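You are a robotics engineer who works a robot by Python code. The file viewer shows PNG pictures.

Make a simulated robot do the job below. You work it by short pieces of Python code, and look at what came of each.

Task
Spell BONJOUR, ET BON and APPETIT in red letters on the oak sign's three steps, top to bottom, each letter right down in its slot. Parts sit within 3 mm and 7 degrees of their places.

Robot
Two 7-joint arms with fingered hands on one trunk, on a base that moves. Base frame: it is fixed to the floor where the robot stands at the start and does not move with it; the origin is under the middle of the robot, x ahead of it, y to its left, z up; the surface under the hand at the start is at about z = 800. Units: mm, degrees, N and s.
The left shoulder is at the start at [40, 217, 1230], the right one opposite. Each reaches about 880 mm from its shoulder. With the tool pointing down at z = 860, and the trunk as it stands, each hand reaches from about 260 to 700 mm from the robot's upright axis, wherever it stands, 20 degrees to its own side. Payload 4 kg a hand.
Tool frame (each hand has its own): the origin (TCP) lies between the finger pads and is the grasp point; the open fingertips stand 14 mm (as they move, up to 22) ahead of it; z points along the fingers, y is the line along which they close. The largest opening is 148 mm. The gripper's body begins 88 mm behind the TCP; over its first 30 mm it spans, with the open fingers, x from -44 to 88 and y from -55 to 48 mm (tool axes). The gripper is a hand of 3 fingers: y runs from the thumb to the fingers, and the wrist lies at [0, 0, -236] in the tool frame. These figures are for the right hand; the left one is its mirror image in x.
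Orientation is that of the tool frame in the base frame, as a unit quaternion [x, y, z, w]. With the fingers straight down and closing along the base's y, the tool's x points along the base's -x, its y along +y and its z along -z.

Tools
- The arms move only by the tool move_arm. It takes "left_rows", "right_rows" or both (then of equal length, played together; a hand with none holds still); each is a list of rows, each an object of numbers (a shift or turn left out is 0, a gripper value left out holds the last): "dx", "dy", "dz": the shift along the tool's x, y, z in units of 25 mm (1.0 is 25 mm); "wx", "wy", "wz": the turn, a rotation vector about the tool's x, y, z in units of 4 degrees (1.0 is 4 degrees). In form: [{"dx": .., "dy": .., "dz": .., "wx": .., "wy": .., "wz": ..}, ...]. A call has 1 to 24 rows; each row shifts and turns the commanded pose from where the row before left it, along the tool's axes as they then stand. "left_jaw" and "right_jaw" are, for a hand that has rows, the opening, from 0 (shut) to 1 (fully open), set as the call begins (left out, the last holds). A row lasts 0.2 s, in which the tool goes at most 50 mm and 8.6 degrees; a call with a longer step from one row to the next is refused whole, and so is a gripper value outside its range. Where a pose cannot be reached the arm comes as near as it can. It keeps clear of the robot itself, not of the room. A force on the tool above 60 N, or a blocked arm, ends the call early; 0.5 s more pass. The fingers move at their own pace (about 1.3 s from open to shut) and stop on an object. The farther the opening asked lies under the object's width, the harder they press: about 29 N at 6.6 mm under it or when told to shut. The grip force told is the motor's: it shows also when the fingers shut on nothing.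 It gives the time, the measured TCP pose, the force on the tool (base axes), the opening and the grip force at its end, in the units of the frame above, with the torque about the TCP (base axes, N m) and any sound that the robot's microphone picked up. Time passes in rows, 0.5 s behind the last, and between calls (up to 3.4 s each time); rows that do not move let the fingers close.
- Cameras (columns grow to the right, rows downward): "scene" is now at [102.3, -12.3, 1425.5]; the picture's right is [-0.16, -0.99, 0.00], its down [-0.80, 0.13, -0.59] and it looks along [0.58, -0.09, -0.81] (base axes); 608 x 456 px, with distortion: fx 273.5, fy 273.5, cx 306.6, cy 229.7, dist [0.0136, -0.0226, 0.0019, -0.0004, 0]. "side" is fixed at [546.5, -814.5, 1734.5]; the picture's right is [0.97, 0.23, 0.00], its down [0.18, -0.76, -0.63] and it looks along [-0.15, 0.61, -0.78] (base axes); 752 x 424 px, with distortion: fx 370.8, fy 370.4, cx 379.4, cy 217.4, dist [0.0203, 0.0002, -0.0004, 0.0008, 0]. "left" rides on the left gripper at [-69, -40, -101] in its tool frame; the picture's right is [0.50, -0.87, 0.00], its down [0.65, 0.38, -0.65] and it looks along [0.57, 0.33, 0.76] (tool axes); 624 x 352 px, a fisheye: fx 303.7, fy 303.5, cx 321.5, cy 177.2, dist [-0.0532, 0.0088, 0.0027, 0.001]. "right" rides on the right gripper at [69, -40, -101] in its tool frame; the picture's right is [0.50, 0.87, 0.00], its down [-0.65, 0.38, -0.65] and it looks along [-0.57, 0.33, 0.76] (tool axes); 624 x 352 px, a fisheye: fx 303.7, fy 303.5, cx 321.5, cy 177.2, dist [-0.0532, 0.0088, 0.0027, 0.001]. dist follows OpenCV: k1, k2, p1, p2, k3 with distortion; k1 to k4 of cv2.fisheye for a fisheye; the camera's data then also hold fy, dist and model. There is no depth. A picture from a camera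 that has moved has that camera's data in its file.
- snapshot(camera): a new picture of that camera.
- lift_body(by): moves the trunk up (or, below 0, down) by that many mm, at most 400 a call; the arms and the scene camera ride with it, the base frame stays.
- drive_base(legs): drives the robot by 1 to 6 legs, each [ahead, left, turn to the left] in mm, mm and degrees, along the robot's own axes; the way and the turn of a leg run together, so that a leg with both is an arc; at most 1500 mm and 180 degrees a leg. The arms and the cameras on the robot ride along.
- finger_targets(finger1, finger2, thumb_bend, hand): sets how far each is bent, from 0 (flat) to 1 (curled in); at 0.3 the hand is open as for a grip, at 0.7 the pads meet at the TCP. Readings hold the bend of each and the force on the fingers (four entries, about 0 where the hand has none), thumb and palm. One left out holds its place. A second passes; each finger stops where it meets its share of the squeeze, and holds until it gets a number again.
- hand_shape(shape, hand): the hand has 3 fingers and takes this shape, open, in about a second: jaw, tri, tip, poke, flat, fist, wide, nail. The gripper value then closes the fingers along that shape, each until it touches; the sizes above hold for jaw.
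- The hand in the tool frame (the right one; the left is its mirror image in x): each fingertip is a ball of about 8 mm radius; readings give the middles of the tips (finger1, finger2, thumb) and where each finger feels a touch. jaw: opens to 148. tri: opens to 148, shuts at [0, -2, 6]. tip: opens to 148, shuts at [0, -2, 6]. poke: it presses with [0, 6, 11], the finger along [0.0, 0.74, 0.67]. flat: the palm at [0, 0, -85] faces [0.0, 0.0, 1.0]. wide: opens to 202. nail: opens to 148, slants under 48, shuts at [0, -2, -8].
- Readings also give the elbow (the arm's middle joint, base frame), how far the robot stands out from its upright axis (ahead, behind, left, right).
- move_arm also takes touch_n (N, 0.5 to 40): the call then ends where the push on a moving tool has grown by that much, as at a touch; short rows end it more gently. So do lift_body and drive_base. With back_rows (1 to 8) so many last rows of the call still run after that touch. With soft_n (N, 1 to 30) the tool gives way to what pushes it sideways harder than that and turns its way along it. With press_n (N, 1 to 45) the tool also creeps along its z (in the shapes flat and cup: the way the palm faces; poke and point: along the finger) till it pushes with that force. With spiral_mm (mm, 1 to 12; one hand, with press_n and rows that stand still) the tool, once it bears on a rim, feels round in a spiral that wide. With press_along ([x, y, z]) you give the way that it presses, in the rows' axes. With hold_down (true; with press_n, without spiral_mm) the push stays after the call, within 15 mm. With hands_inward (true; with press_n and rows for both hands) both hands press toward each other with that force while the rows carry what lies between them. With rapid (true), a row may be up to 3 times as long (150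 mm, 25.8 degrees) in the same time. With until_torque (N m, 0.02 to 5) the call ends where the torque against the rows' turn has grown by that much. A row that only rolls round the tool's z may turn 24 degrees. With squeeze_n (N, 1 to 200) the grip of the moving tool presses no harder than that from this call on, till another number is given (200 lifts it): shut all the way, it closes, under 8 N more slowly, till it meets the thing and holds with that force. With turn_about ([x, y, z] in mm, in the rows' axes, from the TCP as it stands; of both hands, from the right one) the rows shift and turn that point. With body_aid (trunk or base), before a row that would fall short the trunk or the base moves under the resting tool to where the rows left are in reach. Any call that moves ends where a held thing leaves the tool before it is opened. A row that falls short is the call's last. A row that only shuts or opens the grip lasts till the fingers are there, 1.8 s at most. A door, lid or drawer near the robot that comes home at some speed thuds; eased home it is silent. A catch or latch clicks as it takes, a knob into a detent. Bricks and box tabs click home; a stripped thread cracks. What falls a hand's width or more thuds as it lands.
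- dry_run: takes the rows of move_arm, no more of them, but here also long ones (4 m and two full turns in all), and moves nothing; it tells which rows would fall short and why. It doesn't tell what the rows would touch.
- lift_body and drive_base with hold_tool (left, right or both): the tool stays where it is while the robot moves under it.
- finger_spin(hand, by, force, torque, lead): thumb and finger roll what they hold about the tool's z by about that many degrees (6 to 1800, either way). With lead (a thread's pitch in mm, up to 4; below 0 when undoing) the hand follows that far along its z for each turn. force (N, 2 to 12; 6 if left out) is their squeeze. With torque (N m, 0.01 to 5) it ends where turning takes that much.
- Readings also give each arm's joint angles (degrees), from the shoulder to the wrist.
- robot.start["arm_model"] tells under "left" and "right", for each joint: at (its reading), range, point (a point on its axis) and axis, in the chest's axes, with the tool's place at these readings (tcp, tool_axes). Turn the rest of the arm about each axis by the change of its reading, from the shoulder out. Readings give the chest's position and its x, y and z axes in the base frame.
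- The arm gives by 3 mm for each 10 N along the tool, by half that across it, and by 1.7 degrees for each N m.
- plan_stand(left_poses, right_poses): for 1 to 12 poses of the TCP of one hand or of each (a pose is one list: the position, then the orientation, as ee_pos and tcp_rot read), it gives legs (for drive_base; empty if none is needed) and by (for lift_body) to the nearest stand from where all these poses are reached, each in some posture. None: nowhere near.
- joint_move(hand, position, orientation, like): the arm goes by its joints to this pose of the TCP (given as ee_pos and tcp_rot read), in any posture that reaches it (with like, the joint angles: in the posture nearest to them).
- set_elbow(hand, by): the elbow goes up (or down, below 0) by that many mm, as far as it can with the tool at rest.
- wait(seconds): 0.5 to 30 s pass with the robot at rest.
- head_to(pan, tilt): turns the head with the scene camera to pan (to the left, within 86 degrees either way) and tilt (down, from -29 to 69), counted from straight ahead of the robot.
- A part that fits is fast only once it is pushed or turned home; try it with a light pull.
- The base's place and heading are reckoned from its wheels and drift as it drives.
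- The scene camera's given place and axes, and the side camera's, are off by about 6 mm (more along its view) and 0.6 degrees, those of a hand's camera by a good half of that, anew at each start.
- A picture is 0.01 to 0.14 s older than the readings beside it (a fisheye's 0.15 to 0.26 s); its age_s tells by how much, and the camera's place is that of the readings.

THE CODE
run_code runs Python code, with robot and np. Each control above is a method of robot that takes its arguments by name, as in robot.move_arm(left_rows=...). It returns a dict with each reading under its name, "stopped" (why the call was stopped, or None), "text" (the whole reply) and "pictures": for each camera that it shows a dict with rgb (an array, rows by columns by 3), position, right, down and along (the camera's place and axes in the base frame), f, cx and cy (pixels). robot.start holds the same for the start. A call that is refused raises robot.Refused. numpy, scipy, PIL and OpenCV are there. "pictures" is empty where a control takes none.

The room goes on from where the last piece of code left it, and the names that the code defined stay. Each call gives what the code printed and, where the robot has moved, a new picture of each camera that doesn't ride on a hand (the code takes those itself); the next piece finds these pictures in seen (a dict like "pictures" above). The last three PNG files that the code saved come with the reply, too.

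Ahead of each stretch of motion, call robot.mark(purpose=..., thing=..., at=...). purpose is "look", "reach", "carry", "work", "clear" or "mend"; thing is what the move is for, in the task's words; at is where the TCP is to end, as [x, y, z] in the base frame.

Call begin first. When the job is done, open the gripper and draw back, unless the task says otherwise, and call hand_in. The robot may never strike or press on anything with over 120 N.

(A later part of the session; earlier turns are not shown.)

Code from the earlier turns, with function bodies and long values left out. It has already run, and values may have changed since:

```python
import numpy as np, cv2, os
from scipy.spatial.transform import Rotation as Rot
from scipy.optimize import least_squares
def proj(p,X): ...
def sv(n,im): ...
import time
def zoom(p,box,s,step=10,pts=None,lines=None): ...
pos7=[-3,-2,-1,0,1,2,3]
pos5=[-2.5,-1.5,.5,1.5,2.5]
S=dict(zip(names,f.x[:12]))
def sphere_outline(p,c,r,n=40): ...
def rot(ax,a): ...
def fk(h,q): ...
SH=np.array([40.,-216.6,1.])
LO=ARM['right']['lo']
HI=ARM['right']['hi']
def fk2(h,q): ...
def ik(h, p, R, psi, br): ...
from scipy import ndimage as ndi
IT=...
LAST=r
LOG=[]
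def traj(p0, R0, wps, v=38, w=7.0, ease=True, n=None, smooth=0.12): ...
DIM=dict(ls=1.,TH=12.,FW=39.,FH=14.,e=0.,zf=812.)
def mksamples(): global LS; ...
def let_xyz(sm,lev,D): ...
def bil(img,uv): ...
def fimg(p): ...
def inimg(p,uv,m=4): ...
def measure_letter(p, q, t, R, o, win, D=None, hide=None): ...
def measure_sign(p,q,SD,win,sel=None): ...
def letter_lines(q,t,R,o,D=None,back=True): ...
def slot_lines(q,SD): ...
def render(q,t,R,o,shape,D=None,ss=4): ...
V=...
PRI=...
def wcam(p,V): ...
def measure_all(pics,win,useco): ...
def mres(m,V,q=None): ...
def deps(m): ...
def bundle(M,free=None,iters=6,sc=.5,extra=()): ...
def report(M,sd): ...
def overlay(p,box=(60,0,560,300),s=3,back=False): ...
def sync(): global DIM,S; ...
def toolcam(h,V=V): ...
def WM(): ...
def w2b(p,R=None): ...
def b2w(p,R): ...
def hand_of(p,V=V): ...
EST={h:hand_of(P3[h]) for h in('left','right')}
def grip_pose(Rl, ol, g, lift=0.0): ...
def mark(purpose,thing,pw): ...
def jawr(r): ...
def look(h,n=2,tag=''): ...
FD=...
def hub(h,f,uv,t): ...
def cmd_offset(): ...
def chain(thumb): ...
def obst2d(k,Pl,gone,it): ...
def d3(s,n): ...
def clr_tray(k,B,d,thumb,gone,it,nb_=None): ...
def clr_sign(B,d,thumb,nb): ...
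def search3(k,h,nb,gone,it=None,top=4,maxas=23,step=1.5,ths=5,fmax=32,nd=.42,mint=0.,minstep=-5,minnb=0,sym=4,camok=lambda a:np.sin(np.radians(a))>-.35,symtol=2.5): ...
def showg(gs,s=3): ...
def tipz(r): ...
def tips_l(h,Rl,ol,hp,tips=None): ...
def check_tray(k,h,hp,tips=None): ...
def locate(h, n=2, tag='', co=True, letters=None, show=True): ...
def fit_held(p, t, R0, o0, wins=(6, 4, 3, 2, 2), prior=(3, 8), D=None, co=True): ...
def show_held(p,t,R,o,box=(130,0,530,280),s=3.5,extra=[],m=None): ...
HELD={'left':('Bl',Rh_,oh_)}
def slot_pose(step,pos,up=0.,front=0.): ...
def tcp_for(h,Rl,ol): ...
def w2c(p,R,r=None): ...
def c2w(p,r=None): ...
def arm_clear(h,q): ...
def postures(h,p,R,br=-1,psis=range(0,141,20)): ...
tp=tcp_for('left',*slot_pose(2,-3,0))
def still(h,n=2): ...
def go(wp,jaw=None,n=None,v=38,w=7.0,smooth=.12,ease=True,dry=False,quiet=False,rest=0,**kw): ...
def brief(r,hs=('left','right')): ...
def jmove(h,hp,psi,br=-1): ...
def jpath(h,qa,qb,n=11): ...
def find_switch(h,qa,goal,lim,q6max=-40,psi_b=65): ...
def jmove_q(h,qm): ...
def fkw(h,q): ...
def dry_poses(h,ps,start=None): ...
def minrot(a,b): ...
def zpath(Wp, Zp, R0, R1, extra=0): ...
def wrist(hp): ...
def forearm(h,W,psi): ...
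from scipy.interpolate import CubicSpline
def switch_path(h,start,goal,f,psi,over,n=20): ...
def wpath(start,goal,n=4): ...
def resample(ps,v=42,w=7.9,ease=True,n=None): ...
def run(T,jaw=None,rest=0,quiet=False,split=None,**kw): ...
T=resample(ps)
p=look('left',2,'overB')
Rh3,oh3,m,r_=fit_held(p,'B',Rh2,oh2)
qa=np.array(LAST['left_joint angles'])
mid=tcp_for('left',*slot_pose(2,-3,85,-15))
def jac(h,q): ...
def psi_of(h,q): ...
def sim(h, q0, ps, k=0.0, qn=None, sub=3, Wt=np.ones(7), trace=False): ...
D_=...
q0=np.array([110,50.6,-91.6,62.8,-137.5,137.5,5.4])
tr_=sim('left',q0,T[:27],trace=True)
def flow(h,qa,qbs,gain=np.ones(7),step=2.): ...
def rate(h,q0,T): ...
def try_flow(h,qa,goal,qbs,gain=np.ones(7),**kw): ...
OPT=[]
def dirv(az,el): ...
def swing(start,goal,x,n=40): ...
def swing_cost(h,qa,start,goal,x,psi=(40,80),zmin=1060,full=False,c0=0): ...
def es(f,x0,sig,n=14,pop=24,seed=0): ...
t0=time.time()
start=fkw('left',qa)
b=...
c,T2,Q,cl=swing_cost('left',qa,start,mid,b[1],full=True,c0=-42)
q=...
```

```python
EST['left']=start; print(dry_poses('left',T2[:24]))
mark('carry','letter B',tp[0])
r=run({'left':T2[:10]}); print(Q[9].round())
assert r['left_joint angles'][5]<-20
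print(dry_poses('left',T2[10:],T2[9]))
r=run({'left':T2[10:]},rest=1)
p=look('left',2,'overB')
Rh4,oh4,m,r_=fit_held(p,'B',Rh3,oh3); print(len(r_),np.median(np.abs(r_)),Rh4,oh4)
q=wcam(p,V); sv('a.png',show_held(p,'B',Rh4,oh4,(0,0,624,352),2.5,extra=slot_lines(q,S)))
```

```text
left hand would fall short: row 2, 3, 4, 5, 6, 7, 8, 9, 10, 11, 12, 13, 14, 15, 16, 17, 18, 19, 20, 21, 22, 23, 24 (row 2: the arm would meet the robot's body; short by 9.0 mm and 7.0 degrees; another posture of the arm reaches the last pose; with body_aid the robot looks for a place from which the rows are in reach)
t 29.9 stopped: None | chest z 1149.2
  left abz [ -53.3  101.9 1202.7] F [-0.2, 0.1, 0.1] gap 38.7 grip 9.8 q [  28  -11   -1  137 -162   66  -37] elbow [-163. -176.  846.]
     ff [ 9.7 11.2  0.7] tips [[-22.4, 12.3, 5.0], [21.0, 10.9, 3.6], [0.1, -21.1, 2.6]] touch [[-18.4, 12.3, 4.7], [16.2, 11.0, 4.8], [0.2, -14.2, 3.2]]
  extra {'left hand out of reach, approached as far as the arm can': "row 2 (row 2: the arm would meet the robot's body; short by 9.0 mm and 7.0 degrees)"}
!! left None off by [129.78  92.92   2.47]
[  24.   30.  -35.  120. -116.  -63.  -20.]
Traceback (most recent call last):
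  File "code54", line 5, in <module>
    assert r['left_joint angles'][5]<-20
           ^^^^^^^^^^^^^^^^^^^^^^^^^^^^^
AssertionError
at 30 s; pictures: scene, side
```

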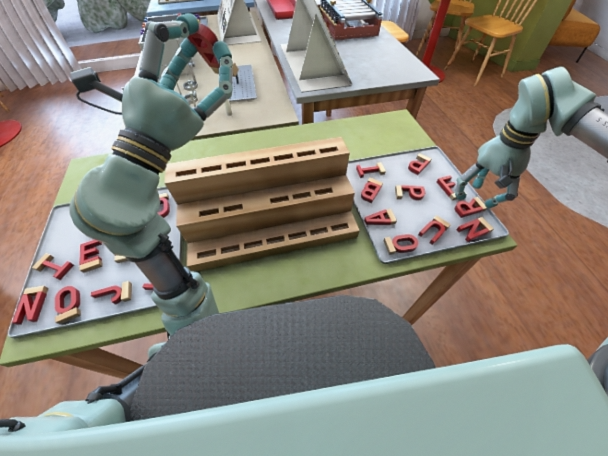

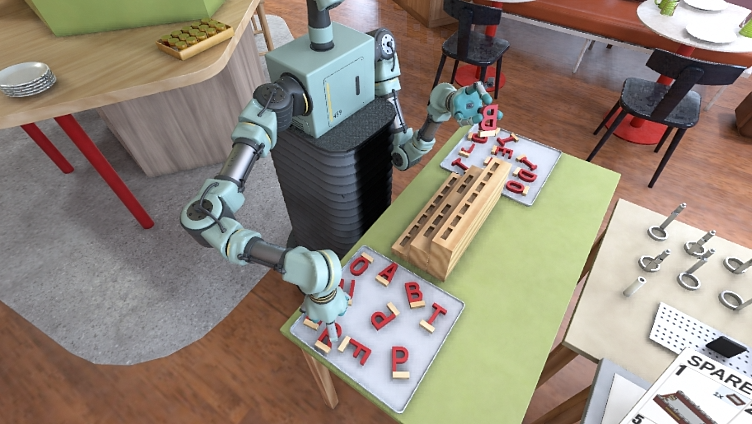

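```python
qa=np.array(LAST['left_joint angles']); start=fkw('left',qa); EST['left']=start
for dW in [(-30,0,0),(-30,0,15),(-30,15,15),(-30,-10,10)]:
    ps=[(start[0]+np.array(dW)*s,start[1]) for s in(.4,1,1.8)]; Q=sim('left',qa,ps,trace=True); print(dW,[arm_clear('left',q) for q in Q],dry_poses('left',ps)[:90])
def swing(start,goal,x,n=40,lead=None):
    Wa,Wb=wrist(start),wrist(goal); ss=np.linspace(0,1,n+1); kn=[0,1/3,2/3,1]
    Zp=CubicSpline(kn,[start[1][:,2],dirv(x[0],x[1]),dirv(x[2],x[3]),goal[1][:,2]],bc_type='natural')(ss)
    if LEAD is not None: Wa=Wa+LEAD
    Wp=CubicSpline(kn,[Wa,Wa+(Wb-Wa)/3+x[4:7],Wa+(Wb-Wa)*2/3+x[7:10],Wb],bc_type='natural')(ss)
    ps,tw=zpath(Wp,Zp,start[1],goal[1]); ex=CubicSpline(kn,[0,x[10],x[11],0],bc_type='natural')(ss)
    return ([start] if LEAD is not None else [])+[(p_,R@rot([0,0,1],np.radians(e))) for (p_,R),e in zip(ps,ex)]
LEAD=np.array([-60.,0,15])
b=es(lambda x:swing_cost('left',qa,start,mid,x,c0=-36),b[1],[20,10,20,12,25,25,30,25,25,25,20,20],n=12,pop=20,seed=1)
c,T2,Q,cl=swing_cost('left',qa,start,mid,b[1],full=True,c0=-36); print(c,b[1].round(),len(T2))
for q,p_,k in list(zip(Q,T2,cl))[::2]: print(q.round(),psi_of('left',q).round(),p_[0].round(),k)
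print(dry_poses('left',T2[:24])); print(dry_poses('left',T2[:23]+T2[-1:]))
```

```text
(-30, 0, 0) [(-35, 5), (-25, 1), (-11, -2)] every row is in reach
(-30, 0, 15) [(-34, 2), (-22, -3), (-10, -5)] every row is in reach
(-30, 15, 15) [(-33, 2), (-21, -3), (-9, -2)] every row is in reach
(-30, -10, 10) [(-35, 4), (-24, -1), (-11, -6)] every row is in reach
40.93661419607995 [  16.   64.    8.   45.   -0.   50. -137.  -84.   13.    8.   22.  -31.] 25
[  29.   -9.    2.  137. -160.   67.  -36.] -8.0 [ -70.  100. 1209.] [-31   2]
[  28.   -4.    7.  137. -150.   62.  -40.] -7.0 [-114.  101. 1217.] [-11  -2]
[  22.   -3.    4.  132. -134.   39.  -56.] -5.0 [-124.  100. 1208.] [-16  23]
[ 19.  17. -16. 126. -95.  -8. -76.] 23.0 [-141.   92. 1197.] [50 30]
[  20.   24.  -25.  120. -112.  -38.  -51.] 34.0 [-171.   78. 1183.] [69 31]
[  19.   25.  -20.  124. -104.  -36.  -46.] 32.0 [-212.   73. 1209.] [71 37]
[ 21.  21. -11. 131. -77. -22. -61.] 25.0 [-231.   79. 1242.] [64 30]
[ 27.  31. -14. 136. -37. -37. -74.] 34.0 [-242.   90. 1268.] [89 31]
[ 35.  35. -20. 141. -10. -59. -78.] 40.0 [-234.  113. 1261.] [101  48]
[ 38.  33. -27. 142.   0. -77. -86.] 42.0 [-212.  131. 1220.] [95 45]
[ 39.  30. -33. 142.   6. -91. -93.] 42.0 [-190.  142. 1172.] [85 36]
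[  40.   26.  -38.  140.   10. -103. -101.] 42.0 [-168.  147. 1124.] [73 26]
[  39.   24.  -41.  139.   12. -110. -105.] 42.0 [-153.  147. 1093.] [65 20]
every row is in reach
every row is in reach
at 30 s; pictures: scene, side
```

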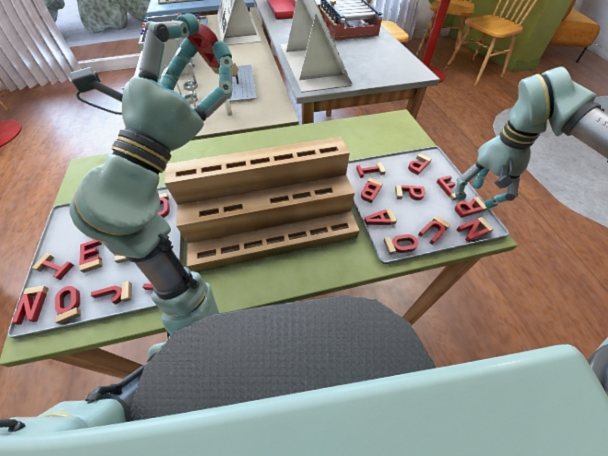

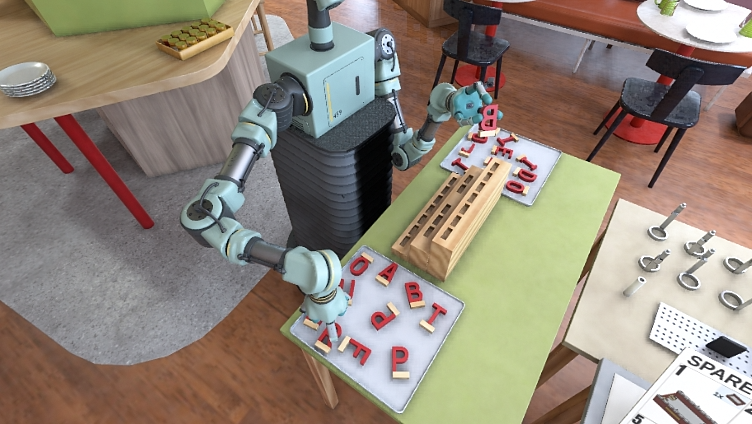

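```python
LEAD=np.array([-60.,0,-15])
b=es(lambda x:swing_cost('left',qa,start,mid,x,c0=-36,psi=(50,80)),b[1],[8,5,8,6,12,12,15,12,12,12,10,10],n=7,pop=16,seed=2)
c,T2,Q,cl=swing_cost('left',qa,start,mid,b[1],full=True,c0=-36,psi=(50,80)); print(c,len(T2),cl.T,Q[:,5].round(),psi_of('left',Q[-1]))
d1=dry_poses('left',T2[:24]); d2=dry_poses('left',T2[:23]+T2[-1:]); print(d1,d2)
assert d1==d2=='every row is in reach' and cl[:,1].min()>=0 and Q[-1,5]<0
k=int(np.argmax(Q[:,5]<-30))+2
mark('carry','letter B',tp[0])
r=run({'left':T2[:k]}); print(Q[k-1].round())
assert r['left_joint angles'][5]<-15
d1=dry_poses('left',T2[k:],T2[k-1]); print(d1); assert d1=='every row is in reach'
r=run({'left':T2[k:]},rest=1)
p=look('left',2,'overB')
Rh4,oh4,m,r_=fit_held(p,'B',Rh3,oh3); print(len(r_),np.median(np.abs(r_)),Rh4,oh4)
q=wcam(p,V); sv('a.png',show_held(p,'B',Rh4,oh4,(0,0,624,352),2.5,extra=slot_lines(q,S)))
```

```text
34.698472007082756 25 [[-32 -13 -14 -19  -9  24  75  74  78  81  82  81  87 100 111 119 120 116 112 106  98  89  81  74  71]
 [  6   5  19  32  36  34  20  29  34  39  42  41  41  46  58  71  74  71  67  62  57  52  46  42  39]] [  66.   65.   55.   43.   30.   10.  -15.  -37.  -37.  -34.  -29.  -24.  -25.  -32.  -40.  -52.  -63.  -72.  -80.  -87.  -94. -100. -106. -111. -113.] 48.84937758175086
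every row is in reach every row is in reach
t 32.4 stopped: None | chest z 1149.2
  left abz [-157.9   92.7 1159.4] F [-0.8, 0.0, 0.5] gap 37.6 grip 9.4 q [  18   24  -24  119 -116  -31  -42] elbow [-371. -218.  837.]
     ff [ 9.2 10.5  0.8] tips [[-22.4, 12.3, 5.0], [21.0, 10.9, 3.6], [0.9, -21.2, 4.0]] touch [[-17.7, 12.5, 5.0], [16.7, 10.5, 4.6], [0.0, -13.8, 3.0]]
[  21.   28.  -29.  119. -107.  -37.  -46.]
every row is in reach
t 36.4 stopped: None | chest z 1149.0
  left abz [-154.1  148.4 1093. ] F [0.0, 0.5, 0.7] gap 37.0 grip 14.0 q [  43   26  -45  139   15 -113 -100] elbow [-373. -109.  917.]
     ff [12.1 13.7  3.6] tips [[-22.2, 12.7, 3.8], [21.0, 10.9, 3.6], [0.7, -20.6, 2.5]] touch [[-17.7, 11.8, 4.4], [16.8, 9.9, 4.4], [0.2, -14.2, 3.0]]
98 0.21361080593611192 [[ 0.99 -0.11  0.01]
 [-0.11 -0.99 -0.05]
 [ 0.02  0.05 -1.  ]] [ 5.7  45.04  0.72]
at 36 s; pictures: scene, side, a.png
```

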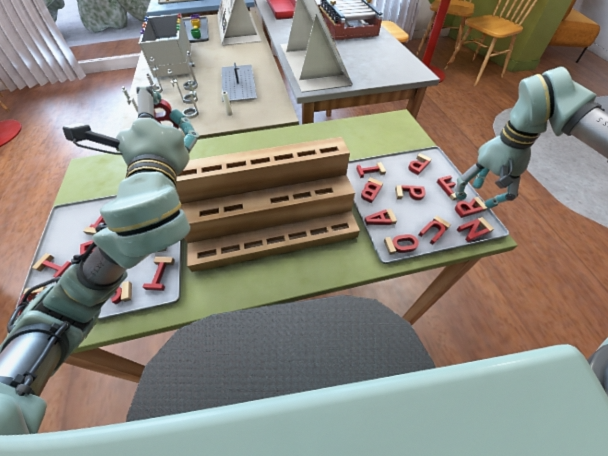

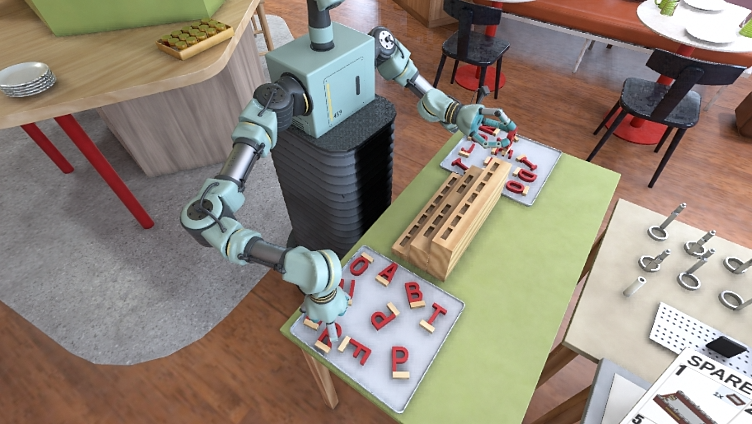

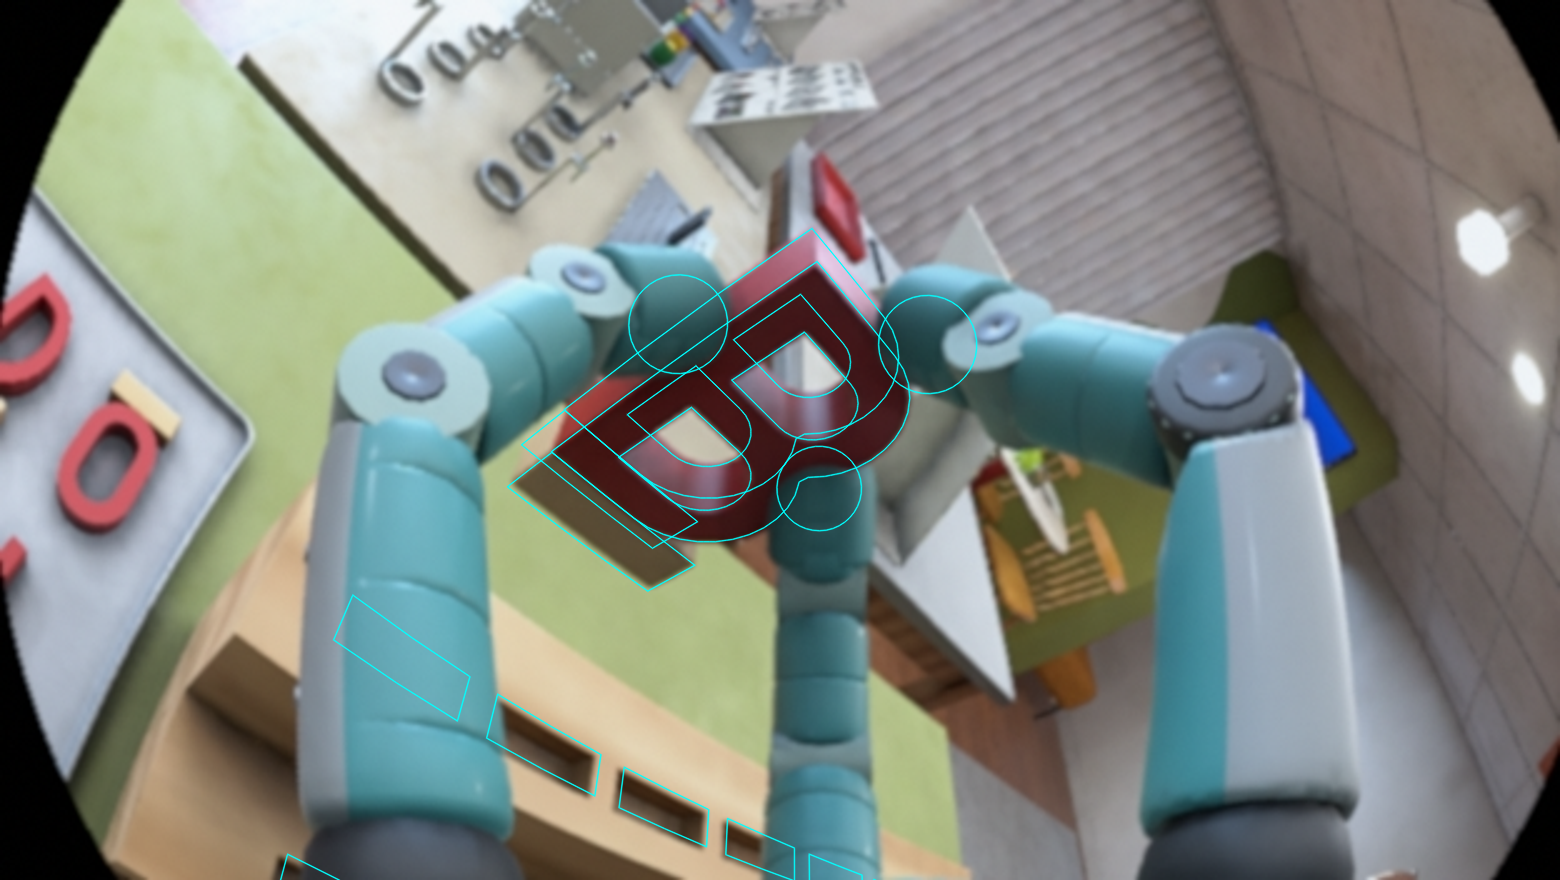

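```python
def finger_mask(p,grow=1.5):
    h=p['cam']; q=toolcam(h); m=np.zeros(p['rgb'].shape[:2],np.uint8)
    for i,t in enumerate(p['tips']):
        dr,dn,rho=chain(i==2); d=FD[h][i]; C=[t+a*d-[0,0,b_] for a,b_ in zip(dr,dn)]; base=42*d+[0,0,-100]
        C+=[C[-1]+(base-C[-1])*s for s in np.linspace(.15,.9,6)]; rr=list(rho)+[11.5]*6
        for a,b_,r1,r2 in list(zip(C,C[1:],rr,rr[1:]))[3:]:
            pts=np.vstack([sphere_outline(q,a,r1+grow),sphere_outline(q,b_,r2+grow)]); cv2.fillConvexPoly(m,cv2.convexHull(np.round(pts).astype(np.int32)),1)
    c=cv2.GaussianBlur(p['rgb'],(0,0),.8).astype(float); tl_=(c[...,1]>c[...,0]*1.15+3)&(c[...,2]>c[...,0]*1.15+3)&(c[...,1]>.78*c[...,2])
    return (m>0)|ndi.binary_dilation(ndi.binary_opening(tl_,iterations=1),iterations=2)
def measure_face(p,q,t,R,o,win,D=None):
    D=D or DIM; sm=LS[t]; lev=np.zeros(len(sm)); Xl=let_xyz(sm,lev,D); X=Xl@R.T+o; uv=proj(q,X)
    tv=proj(q,X+np.c_[-sm[:,3],sm[:,2],lev]@R.T)-uv; nv=np.c_[tv[:,1],-tv[:,0]]; nv/=np.linalg.norm(nv,axis=1,keepdims=True)
    nv*=np.sign(((proj(q,X+np.c_[sm[:,2:4],lev]@R.T)-uv)*nv).sum(1))[:,None]
    ft=sm[:,4]==1; cin=bil(fimg(p),proj(q,(Xl-np.c_[sm[:,2:4],lev]*3.5)@R.T+o)); vis=inimg(p,uv)&inimg(p,uv-3*nv)
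    if vis.sum()<10: return None
    ref=np.zeros_like(cin); chrom=lambda c:(c+6)/(c+6).sum(-1,keepdims=True)
    for k in(ft,~ft):
        if (k&vis).any(): ref[k]=np.median(cin[k&vis],0)
    good=np.linalg.norm(chrom(cin)-chrom(ref),axis=1)<.09; ref=np.where(good[:,None],.5*(cin+ref),ref)
    s=np.arange(-win-2,win+2.01,.25); pr=bil(fimg(p),uv[:,None]+s[None,:,None]*nv[:,None])
    g=np.linalg.norm(pr[:,4:]-pr[:,:-4],axis=-1); sg=s[2:-2]; din=np.linalg.norm(pr-ref[:,None],axis=-1); k=7
    di=np.pad(din,((0,0),(k,k)),mode='edge'); a_,b_=di[:,2:2+len(sg)],di[:,2+2*k:2+2*k+len(sg)]
    sc=np.sqrt(g)*np.clip((b_-a_)/(b_+a_+6),0,1)**2*np.exp(-.5*(sg/(win*1.1))**2); j=sc.argmax(1); i=np.arange(len(j)); qual=((b_-a_)/(b_+a_+6))[i,j]
    for _ in range(5):
        j=np.clip(j,1,len(sg)-2); j=j+np.where(g[i,j+1]>g[i,j],1,np.where(g[i,j-1]>g[i,j],-1,0))
    j=np.clip(j,1,len(sg)-2); a,b,c=g[i,j-1],g[i,j],g[i,j+1]; off=sg[j]+.25*np.clip(.5*(a-c)/(a-2*b+c-1e-9),-1,1)
    ok=vis&(b>4)&(qual>.3)&(b>=a)&(b>=c)&(np.abs(off)<win+.5)
    return dict(sm=sm[ok],lev=lev[ok],uv=(uv+off[:,None]*nv)[ok],nv=nv[ok],g=b[ok],off=off[ok],nvis=int(vis.sum()))
def fit_held(p,t,R0,o0,wins=(7,5,3,2,2),prior=(3,8),D=None,q=None):
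    q=q or toolcam(p['cam']); R,o=R0.copy(),o0.copy(); D=D or DIM; ctr=np.array([0,30,0.])
    if 'occ' not in p: p['occ']=finger_mask(p)
    for win in wins:
        m=measure_face(p,q,t,R,o,win,D); Xl=let_xyz(m['sm'],m['lev'],D)
        def f(x):
            Rn=R@Rot.from_rotvec(np.radians(x[3:])).as_matrix(); on=o+R@ctr+x[:3]-Rn@ctr
            return Rn,on,((proj(q,Xl@Rn.T+on)-m['uv'])*m['nv']).sum(1)
        def g(x):
            Rn,on,r_=f(x); k=1 if win<=3 else 4; return np.r_[r_/.4,k*(R0.T@((on+Rn@ctr)-(o0+R0@ctr)))[2]/prior[0],k*np.degrees(Rot.from_matrix(R0.T@Rn).as_rotvec())[:2]/prior[1]]
        s_=least_squares(g,np.zeros(6),loss='cauchy',f_scale=1.2 if win<=2 else 4); R,o,r_=f(s_.x)
    return R,o,m,r_
def dots(im,box,s,m,r_):
    for u,e in zip(m['uv'],r_): cv2.circle(im,tuple(np.round(((u-[box[0]-.5,box[1]-.5])*s-.5)*16).astype(int)),28,(0,255,0) if abs(e)<.5 else (255,255,0) if abs(e)<1 else (255,0,255),-1,cv2.LINE_AA,4)
    return im
def bright(p,g=.6): q=dict(p); q['rgb']=(255*(p['rgb']/255.)**g).astype(np.uint8); return q
pB=p; R5,o5,m,r_=fit_held(pB,'B',Rh4,oh4); print(len(r_),m['nvis'],np.median(np.abs(r_)),np.degrees(Rot.from_matrix(R5@np.diag([1,-1,-1])).as_rotvec()),o5,'foot',np.median(r_[m['sm'][:,4]==1]),'letter',np.median(r_[m['sm'][:,4]==0]))
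box=(190,80,380,250); sv('a.png',dots(zoom(bright(pB),box,7,0),box,7,m,r_))
ms=measure_all([pB],3,True); print([(x['k'],len(x['uv'])) for x in ms]); sd=bundle(ms,free=lambda k:k.startswith('pic'),iters=5,sc=1.)
ms=measure_all([pB],2,False); sd=bundle(ms,free=lambda k:k.startswith('pic')); print([(x['k'],len(x['uv']),np.median(np.abs(mres(x,V)))) for x in ms],V['pic%d'%pB['id']],sd)
sv('b.png',overlay(pB,(0,0,624,352),2.5))
qa=np.array(LAST['left_joint angles']); HELD['left']=('Bl',R5,o5); Tt=traj(*fkw('left',qa),[tcp_for('left',*slot_pose(2,-3,0))],n=6); print([(q.round().tolist(),arm_clear('left',q),c2w(fk2('left',q)[2])[0].round()) for q in sim('left',qa,Tt,trace=True)[[2,5]]])
```

```text
171 174 0.40900797257766486 [-1.96 -1.05 -6.63] [ 5.91 45.24  1.03] foot 0.40061149279980574 letter 0.3026359683280472
[(None, 56), ('Of', 229)]
[(None, 56, np.float64(0.1242105873318621)), ('Of', 213, np.float64(0.19945714120603497))] [ 0.91 -0.38  0.82  0.06  0.16  0.07] {'pic22': array([0.32, 0.37, 0.33, 0.07, 0.06, 0.04])}
[([38.0, 30.0, -51.0, 138.0, 5.0, -106.0, -96.0], (49, 29), array([-392., -131.,  903.])), ([34.0, 33.0, -56.0, 135.0, -5.0, -99.0, -92.0], (40, 32), array([-412., -156.,  894.]))]
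at 36 s; pictures: a.png, b.png
```

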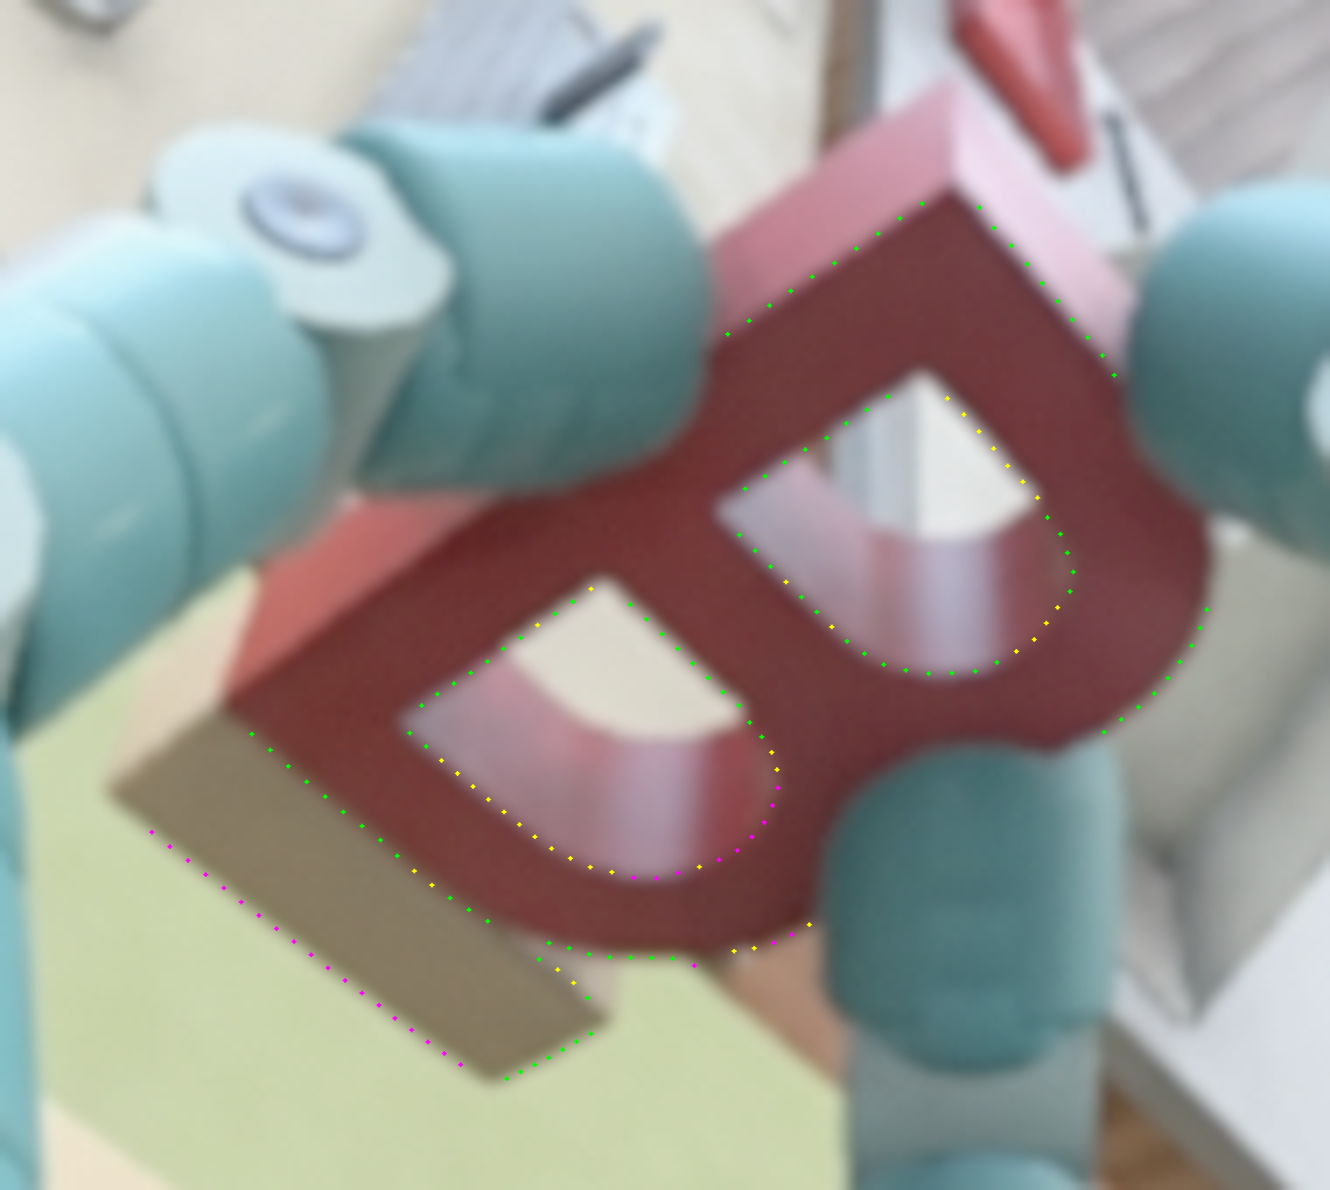

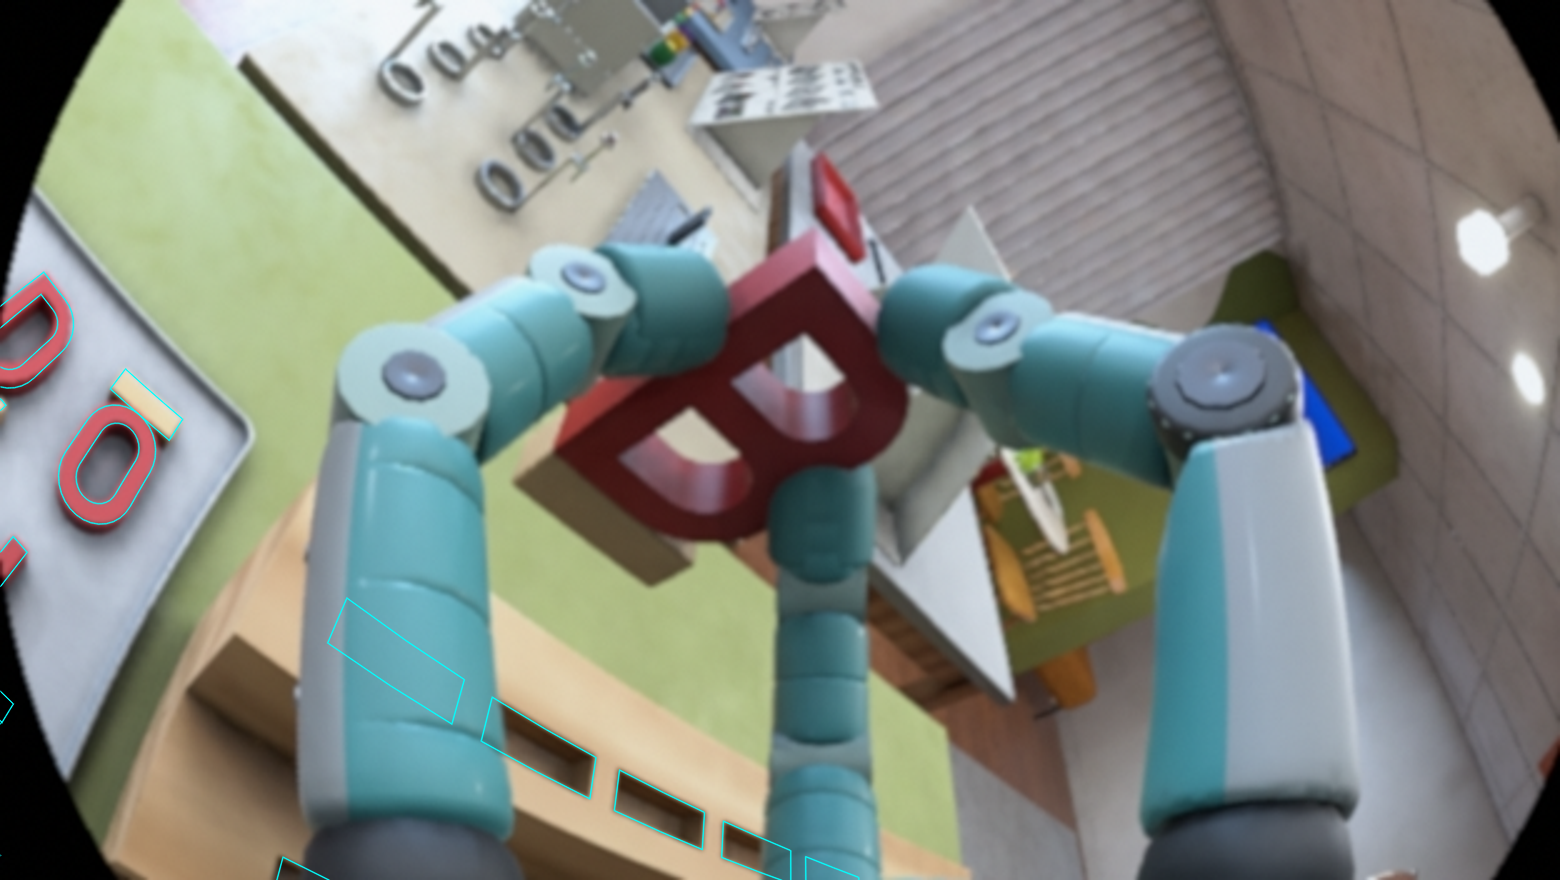

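```python
def limg(p):
    if 'limg' not in p:
        L=255*(p['rgb']/255.)**2.2; p['limg']=np.stack([ndi.spline_filter(ndi.gaussian_filter(L[...,c],.45),3) for c in range(3)],-1)
    return p['limg']
def refine(p,m):
    # move each found edge to the steepest place in linear light
    s=np.arange(-2,2.01,.25); pr=bil(limg(p),m['uv'][:,None]+s[None,:,None]*m['nv'][:,None]); dcol_=pr[:,-2]-pr[:,1]; dcol_/=np.linalg.norm(dcol_,axis=1,keepdims=True)+1e-9
    v=(pr*dcol_[:,None]).sum(-1); g=v[:,4:]-v[:,:-4]; sg=s[2:-2]; j=np.clip(g.argmax(1),1,len(sg)-2); i=np.arange(len(j))
    a,b,c=g[i,j-1],g[i,j],g[i,j+1]; off=sg[j]+.25*np.clip(.5*(a-c)/(a-2*b+c-1e-9),-1,1); ok=np.abs(off)<1.1
    m=dict(m); m['uv']=m['uv']+off[:,None]*m['nv']
    for k in('sm','lev','uv','nv','g','off'):
        if k in m: m[k]=m[k][ok]
    return m
_ml,_ms,_mf=measure_letter,measure_sign,measure_face
def measure_letter(p,*a,**k):
    m=_ml(p,*a,**k); return refine(p,m) if m and len(m['uv']) else m
def measure_sign(p,*a,**k):
    m=_ms(p,*a,**k); return refine(p,m) if m and len(m['uv']) else m
def measure_face(p,*a,**k):
    m=_mf(p,*a,**k); return refine(p,m) if m and len(m['uv']) else m
V['dim']=np.r_[V['dim'][:6],0,0,0,0]; PRI['dim']=(np.array([1.,12.5,39,14,0,2,0,0,0,0]),[.05,2,2,2,.5,1.5,1,1,1,1])
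def getD(V): d=V['dim']; return dict(ls=d[0],TH=d[1],FW=d[2],FH=d[3],e=d[4],zf=V['sign'][2]+d[5],FR=d[6],FB=d[7],tw=d[8],tn=d[9])
def let_xyz(sm,lev,D):
    ft=sm[:,4]==1; v=-sm[:,1]
    x=np.where(ft,sm[:,0]*(D['FW']-D['tw']*v),sm[:,0]*D['ls']+sm[:,2]*D['e']); y=np.where(ft,sm[:,1]*D['FH'],sm[:,1]*D['ls']+sm[:,3]*D['e'])
    n=-lev*D['TH']+ft*np.where(lev==0,-D['FR']-D['tn']*v,D['FB']+D['tn']*v)
    joint=ft&(sm[:,3]==1)
    return np.c_[x,y,n]
sync()
for p in LOG: print(p['id'],p['cam'],p['tag'],p['t'],end=' | ')
USE=[p for p in LOG if p['tag'] in('start','afterdrive','hover0','hover1','hoverB','hoverR','hoverR2','')]+[pB]
for p in USE:
    if 'tips' in p and 'occ' not in p: p['occ']=finger_mask(p)
for p in LOG:
    if p['tag'] in('hoverB',''): p['gone']=[]
M=measure_all(USE,2,False); sd=bundle(M,iters=5); report(M,sd)
M=measure_all(USE,1.5,False); sd=bundle(M,iters=4); report(M,sd); sync()
print({p['id']:V['pic%d'%p['id']].round(1).tolist() for p in USE})
R5,o5,m,r_=fit_held(pB,'B',R5,o5,wins=(2,2)); print(len(r_),np.median(np.abs(r_)),np.degrees(Rot.from_matrix(R5@np.diag([1,-1,-1])).as_rotvec()),o5,'foot',np.median(r_[m['sm'][:,4]==1]),'letter',np.median(r_[m['sm'][:,4]==0]))
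sv('a.png',dots(zoom(bright(pB),box,7,0),box,7,m,r_))
```

```text
0 scene start 0 | 1 side start 0 | 2 left start 0 | 3 right start 0 | 4 scene afterdrive 2.6 | 5 left afterdrive 2.6 | 6 right afterdrive 2.6 | 7 left hover0 7.9 | 8 right hover0 7.9 | 9 scene hover1 9.5 | 10 left hover1 9.5 | 11 right hover1 9.5 | 12 left hoverB 11.8 | 13 right hoverR 11.8 | 14 right hoverR2 12.8 | 15 left  14.2 | 16 left  16.3 | 17 left gripB 17.6 | 18 left gripB2 17.6 | 19 left gripB3 18.1 | 20 left liftB 21.5 | 21 left overB 29.0 | 22 left overB 36.4 | median abs 0.1589499959024202
cam_left [-2.81  1.88  2.52  0.12  0.39  0.1 ] +- [0.42 0.48 0.54 0.04 0.05 0.06]
cam_right [ 0.75 -0.96  3.88 -0.    0.19 -0.42] +- [0.54 0.58 0.62 0.06 0.06 0.06]
cam_scene [ 3.8   3.49 -7.51 -0.35 -0.06 -0.16] +- [1.89 1.94 0.99 0.17 0.17 0.09]
cam_side [ 2.05  0.28 -3.73  0.02  0.41 -0.01] +- [2.46 2.37 2.75 0.12 0.12 0.1 ]
dim [ 1.   14.24 39.27 13.39 -0.04  1.98  0.49 -0.04 -0.23  0.27] +- [0.   0.04 0.14 0.03 0.01 1.49 0.05 0.07 0.24 0.06]
sign [388.    59.99 800.24  30.35  65.06  20.78  50.99  41.92  15.74] +- [1.   0.08 1.59 1.52 0.1  0.08 0.06 0.12 0.06]
stand0 [515.47 -19.79 -21.33] +- [0.68 0.67 0.08]
stand1 [510.41 -26.17 -22.23] +- [0.37 0.38 0.05]
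median abs 0.1527826058531971
cam_left [-2.77  1.87  2.6   0.12  0.38  0.1 ] +- [0.42 0.48 0.54 0.04 0.05 0.06]
cam_right [ 0.76 -0.98  3.83 -0.01  0.19 -0.42] +- [0.54 0.58 0.62 0.06 0.06 0.06]
cam_scene [ 3.79  3.46 -7.6  -0.36 -0.06 -0.17] +- [1.89 1.94 0.99 0.17 0.17 0.09]
cam_side [ 1.9   0.37 -3.97  0.03  0.41 -0.01] +- [2.3  2.24 2.61 0.11 0.11 0.1 ]
dim [ 1.   14.26 39.3  13.39 -0.05  1.98  0.47 -0.03 -0.18  0.27] +- [0.   0.04 0.14 0.03 0.01 1.49 0.05 0.07 0.24 0.06]
sign [388.    60.   800.23  30.34  65.06  20.78  51.    41.94  15.75] +- [1.   0.08 1.59 1.52 0.1  0.08 0.06 0.12 0.06]
stand0 [515.47 -19.71 -21.32] +- [0.68 0.67 0.08]
stand1 [510.41 -26.16 -22.23] +- [0.37 0.38 0.05]
{0: [-0.3, -0.0, 0.1, -0.0, -0.1, -0.0], 1: [0.0, 0.0, -0.0, 0.0, 0.0, -0.0], 2: [0.2, 0.3, -0.3, 0.0, -0.1, -0.0], 3: [0.1, -0.2, 0.3, 0.0, 0.0, -0.1], 4: [0.1, 0.1, -0.0, -0.0, 0.0, -0.0], 5: [-0.7, -0.2, -0.0, 0.0, -0.1, 0.1], 6: [0.4, -0.1, 0.2, 0.1, 0.0, -0.0], 7: [-0.2, 0.4, 0.3, -0.1, 0.1, 0.1], 8: [-0.2, -0.7, -0.2, -0.0, 0.0, 0.1], 9: [0.3, 0.1, -0.2, -0.0, 0.0, 0.0], 10: [0.2, 0.1, -0.1, -0.1, 0.0, 0.1], 11: [0.2, 0.4, 0.3, -0.0, -0.0, 0.1], 12: [-0.5, 0.2, 0.0, 0.1, 0.1, -0.1], 13: [-0.1, 0.2, -0.3, -0.0, 0.0, -0.1], 14: [-0.2, 0.3, -0.3, -0.1, -0.0, -0.1], 15: [-0.1, -0.8, -0.7, 0.1, -0.1, -0.1], 16: [0.5, -0.1, 0.8, 0.1, 0.1, -0.1], 22: [0.2, 0.2, 0.1, -0.0, 0.0, 0.0]}
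171 0.22468368161665772 [-2.53 -0.53 -6.82] [ 6.95 45.82  2.44] foot 0.0852552406723188 letter -0.2192800178496941
at 36 s; pictures: a.png
```

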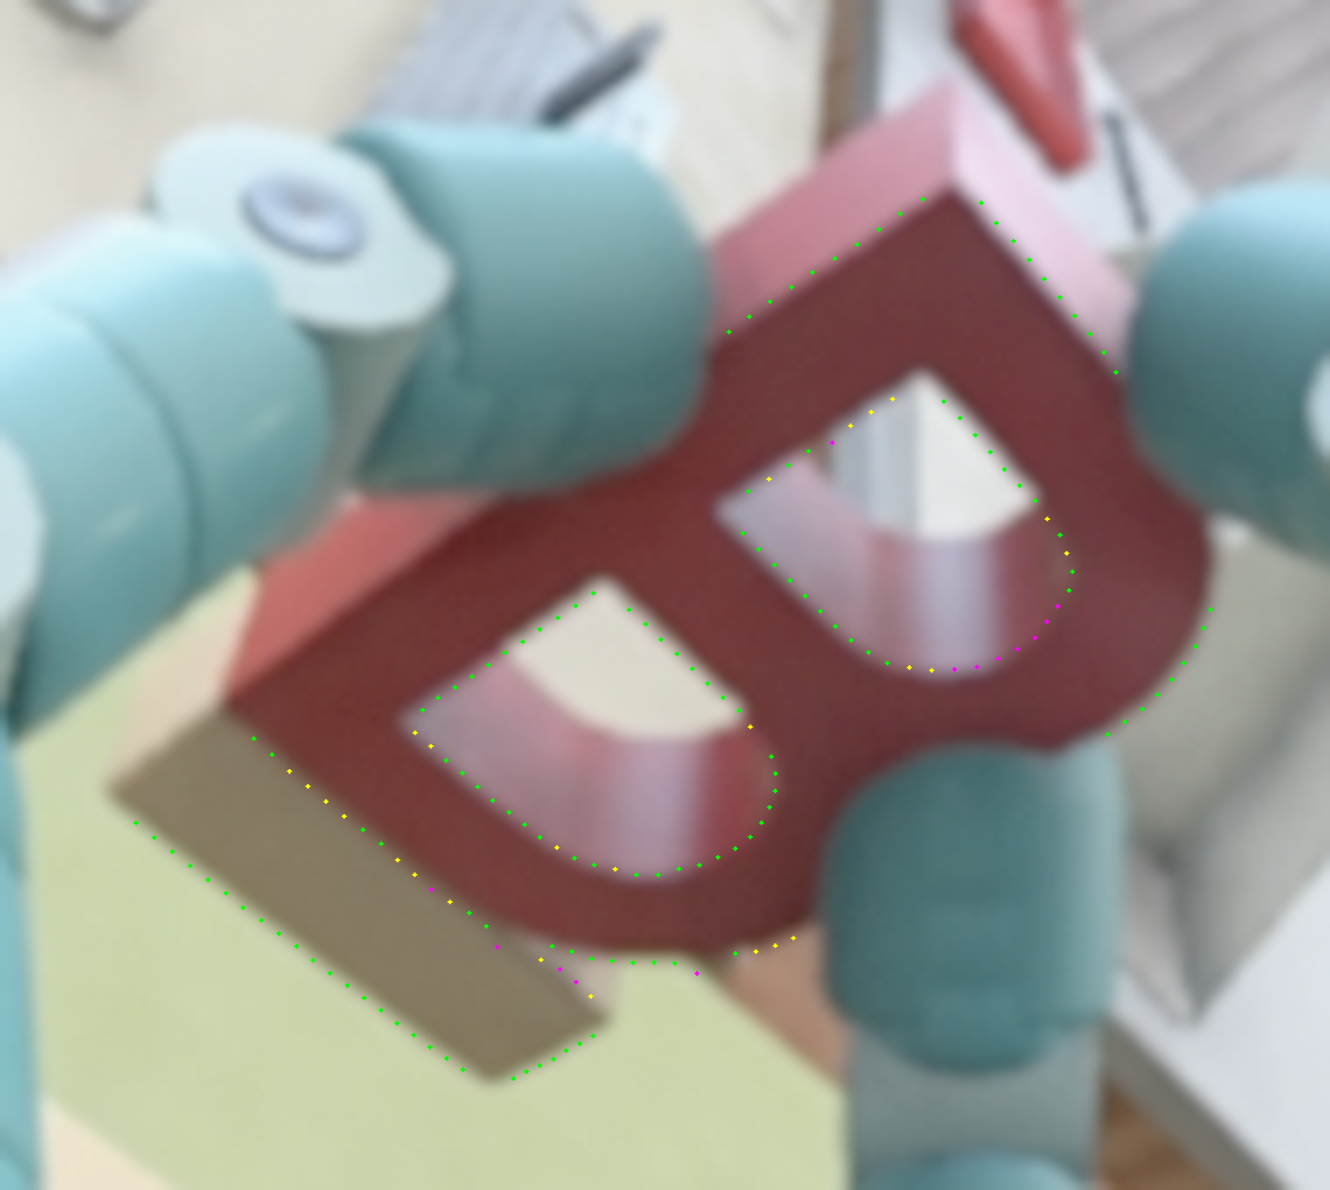

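```python
V['dim'][[1,2,3,6,7,8,9]]=[14.1,39.4,13.6,.3,0,0,.15]; sync()
def sign_samples():
    out=[]
    for stp,ps in enumerate([pos7,pos5,pos7]):
        for a in ps:
            for u in np.linspace(-.43,.43,11): out+=[[stp,a,u,.5,0,0,0,1,0],[stp,a,u,-.5,0,0,0,-1,0]]
            for u in np.linspace(-.3,.3,6): out+=[[stp,a,.5,u,0,0,1,0,0],[stp,a,-.5,u,0,0,-1,0,0]]
        for u in np.linspace(-.48,.48,70): out.append([stp,0,0,0,u,0,0,1,1])
    return np.array(out)
SS=sign_samples(); PLACED={}
def occ_letter(p,q,t,R,o):
    if (o-q['position'])@q['along']<20: return
    mr,mf=render(q,t,R,o,p['rgb'].shape[:2]); p['occ']=p['occ']|ndi.binary_dilation(mr+mf>0,iterations=3)
def see(h,n=2,tag='',held=True,win=4,show=True):
    # one picture: letter in the hand and hand against the sign and trays
    p=look(h,n,tag); p['occ']=finger_mask(p); info=''
    if held and h in HELD:
        k,R,o=HELD[h]; R2,o2,m,r_=fit_held(p,IT[k][0],R,o); HELD[h]=(k,R2,o2); p['held']=(k,R2,o2,m,r_)
        info='held %d/%d pts %.2f px, moved %s deg %s mm'%(len(r_),m['nvis'],np.median(np.abs(r_)),np.degrees(Rot.from_matrix(R.T@R2).as_rotvec()).round(1),(R.T@(o2-o)).round(1))
        occ_letter(p,toolcam(h),IT[k][0],R2,o2)
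    q=wcam(p,V)
    for (stp,a),(k,R,o) in PLACED.items():
        if inimg({k_:p[k_] for k_ in('rgb','model','cx','cy')},proj(q,o[None]),-60)[0]: occ_letter(p,q,IT[k][0],R,o)
    fr=lambda k:k.startswith('pic'); V['pic%d'%p['id']]=np.zeros(6); ms=[]
    for w in(win,2.5,1.5):
        ms=measure_all([p],w,False)
        if w<3: ms=[x for x in ms if x['k'] is None or np.median(np.abs(mres(x,V)))<.7]
        if ms: sd=bundle(ms,free=fr,iters=4,sc=1. if w>2 else .5)
    hp=hand_of(p); p['meas']=ms
    if show: print(' see',h,info,'\n    map',[(x['k'],len(x['uv']),round(float(np.median(np.abs(mres(x,V)))),2)) for x in ms][:7],'pic',V['pic%d'%p['id']].round(1),'off plan',(hp[0]-EST[h][0]).round(1))
    EST[h]=hp; return p
def held_world(h):
    k,R,o=HELD[h]; return EST[h][1]@R,EST[h][0]+EST[h][1]@o
def foot_err(h,stp,a,show=True):
    R,o=held_world(h); f=o+R@[0,-DIM['FH'],-DIM['TH']/2]; R0,o0=slot_pose(stp,a); e=f-(o0+R0@[0,0,-DIM['TH']/2]); ang=np.degrees(Rot.from_matrix(R@R0.T).as_rotvec())
    if show: print('    foot bottom vs slot mouth (a,b,z)',e.round(1),'tilt about a,b,z',ang.round(1))
    return e,ang
def view(p,box=(110,40,530,352),s=3.4,g=.7):
    q=wcam(p,V); Ls=slot_lines(q,S); im=zoom(bright(p,g),box,s,0,lines=[L for L in Ls if np.abs(L-300).max()<900]+(letter_lines(toolcam(p['cam']),IT[p['held'][0]][0],*p['held'][1:3],back=False) if 'held' in p else []))
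    for m in p.get('meas',[]): dots(im,box,s,m,mres(m,V))
    return im
def gate(T):
    for h,x in T.items():
        x=x if len(x)<=24 else x[:23]+x[-1:]; d=dry_poses(h,x,EST[h]); assert d=='every row is in reach',d
        Q=sim(h,np.array(LAST[h+'_joint angles']),[(p_+fkw(h,np.array(LAST[h+'_joint angles']))[0]-EST[h][0],R) for p_,R in T[h]],trace=True); cl=np.array([arm_clear(h,q) for q in Q]).min(0)
        assert cl[1]>0,('arm near the table',h,cl)
HELD['left']=('Bl',R5,o5); EST['left']=hand_of(pB)
T={'left':traj(*EST['left'],[tcp_for('left',*slot_pose(2,-3,19))],v=22)}; gate(T)
r=run(T,rest=1)
p=see('left',tag='preB'); foot_err('left',2,-3); sv('a.png',view(p))
```

```text
t 37.9 stopped: None | chest z 1149.0
  left abz [-154.7  130.8 1026.7] F [-0.1, -0.6, 0.1] gap 37.0 grip 14.2 q [  35   32  -55  138   -3 -102  -95] elbow [-408. -150.  895.]
     ff [12.6 14.1  3.4] tips [[-22.2, 12.7, 3.8], [21.0, 10.9, 3.6], [0.7, -20.6, 2.5]] touch [[-17.6, 12.2, 4.7], [16.9, 10.9, 5.8], [-0.1, -14.1, 4.2]]
 see left held 172/174 pts 0.24 px, moved [ 0.2 -0.4 -0.2] deg [ 0.1 -0.2 -0.5] mm 
    map [(None, 17, 1.09), ('D', 48, 0.34), ('Of', 202, 0.17)] pic [ 0.5  0.1  1.5 -0.   0.2  0.2] off plan [1.  0.7 0.6]
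    foot bottom vs slot mouth (a,b,z) [0.9 1.4 5.8] tilt about a,b,z [ 0.4  0.5 -0.8]
at 38 s; pictures: scene, side, a.png
```

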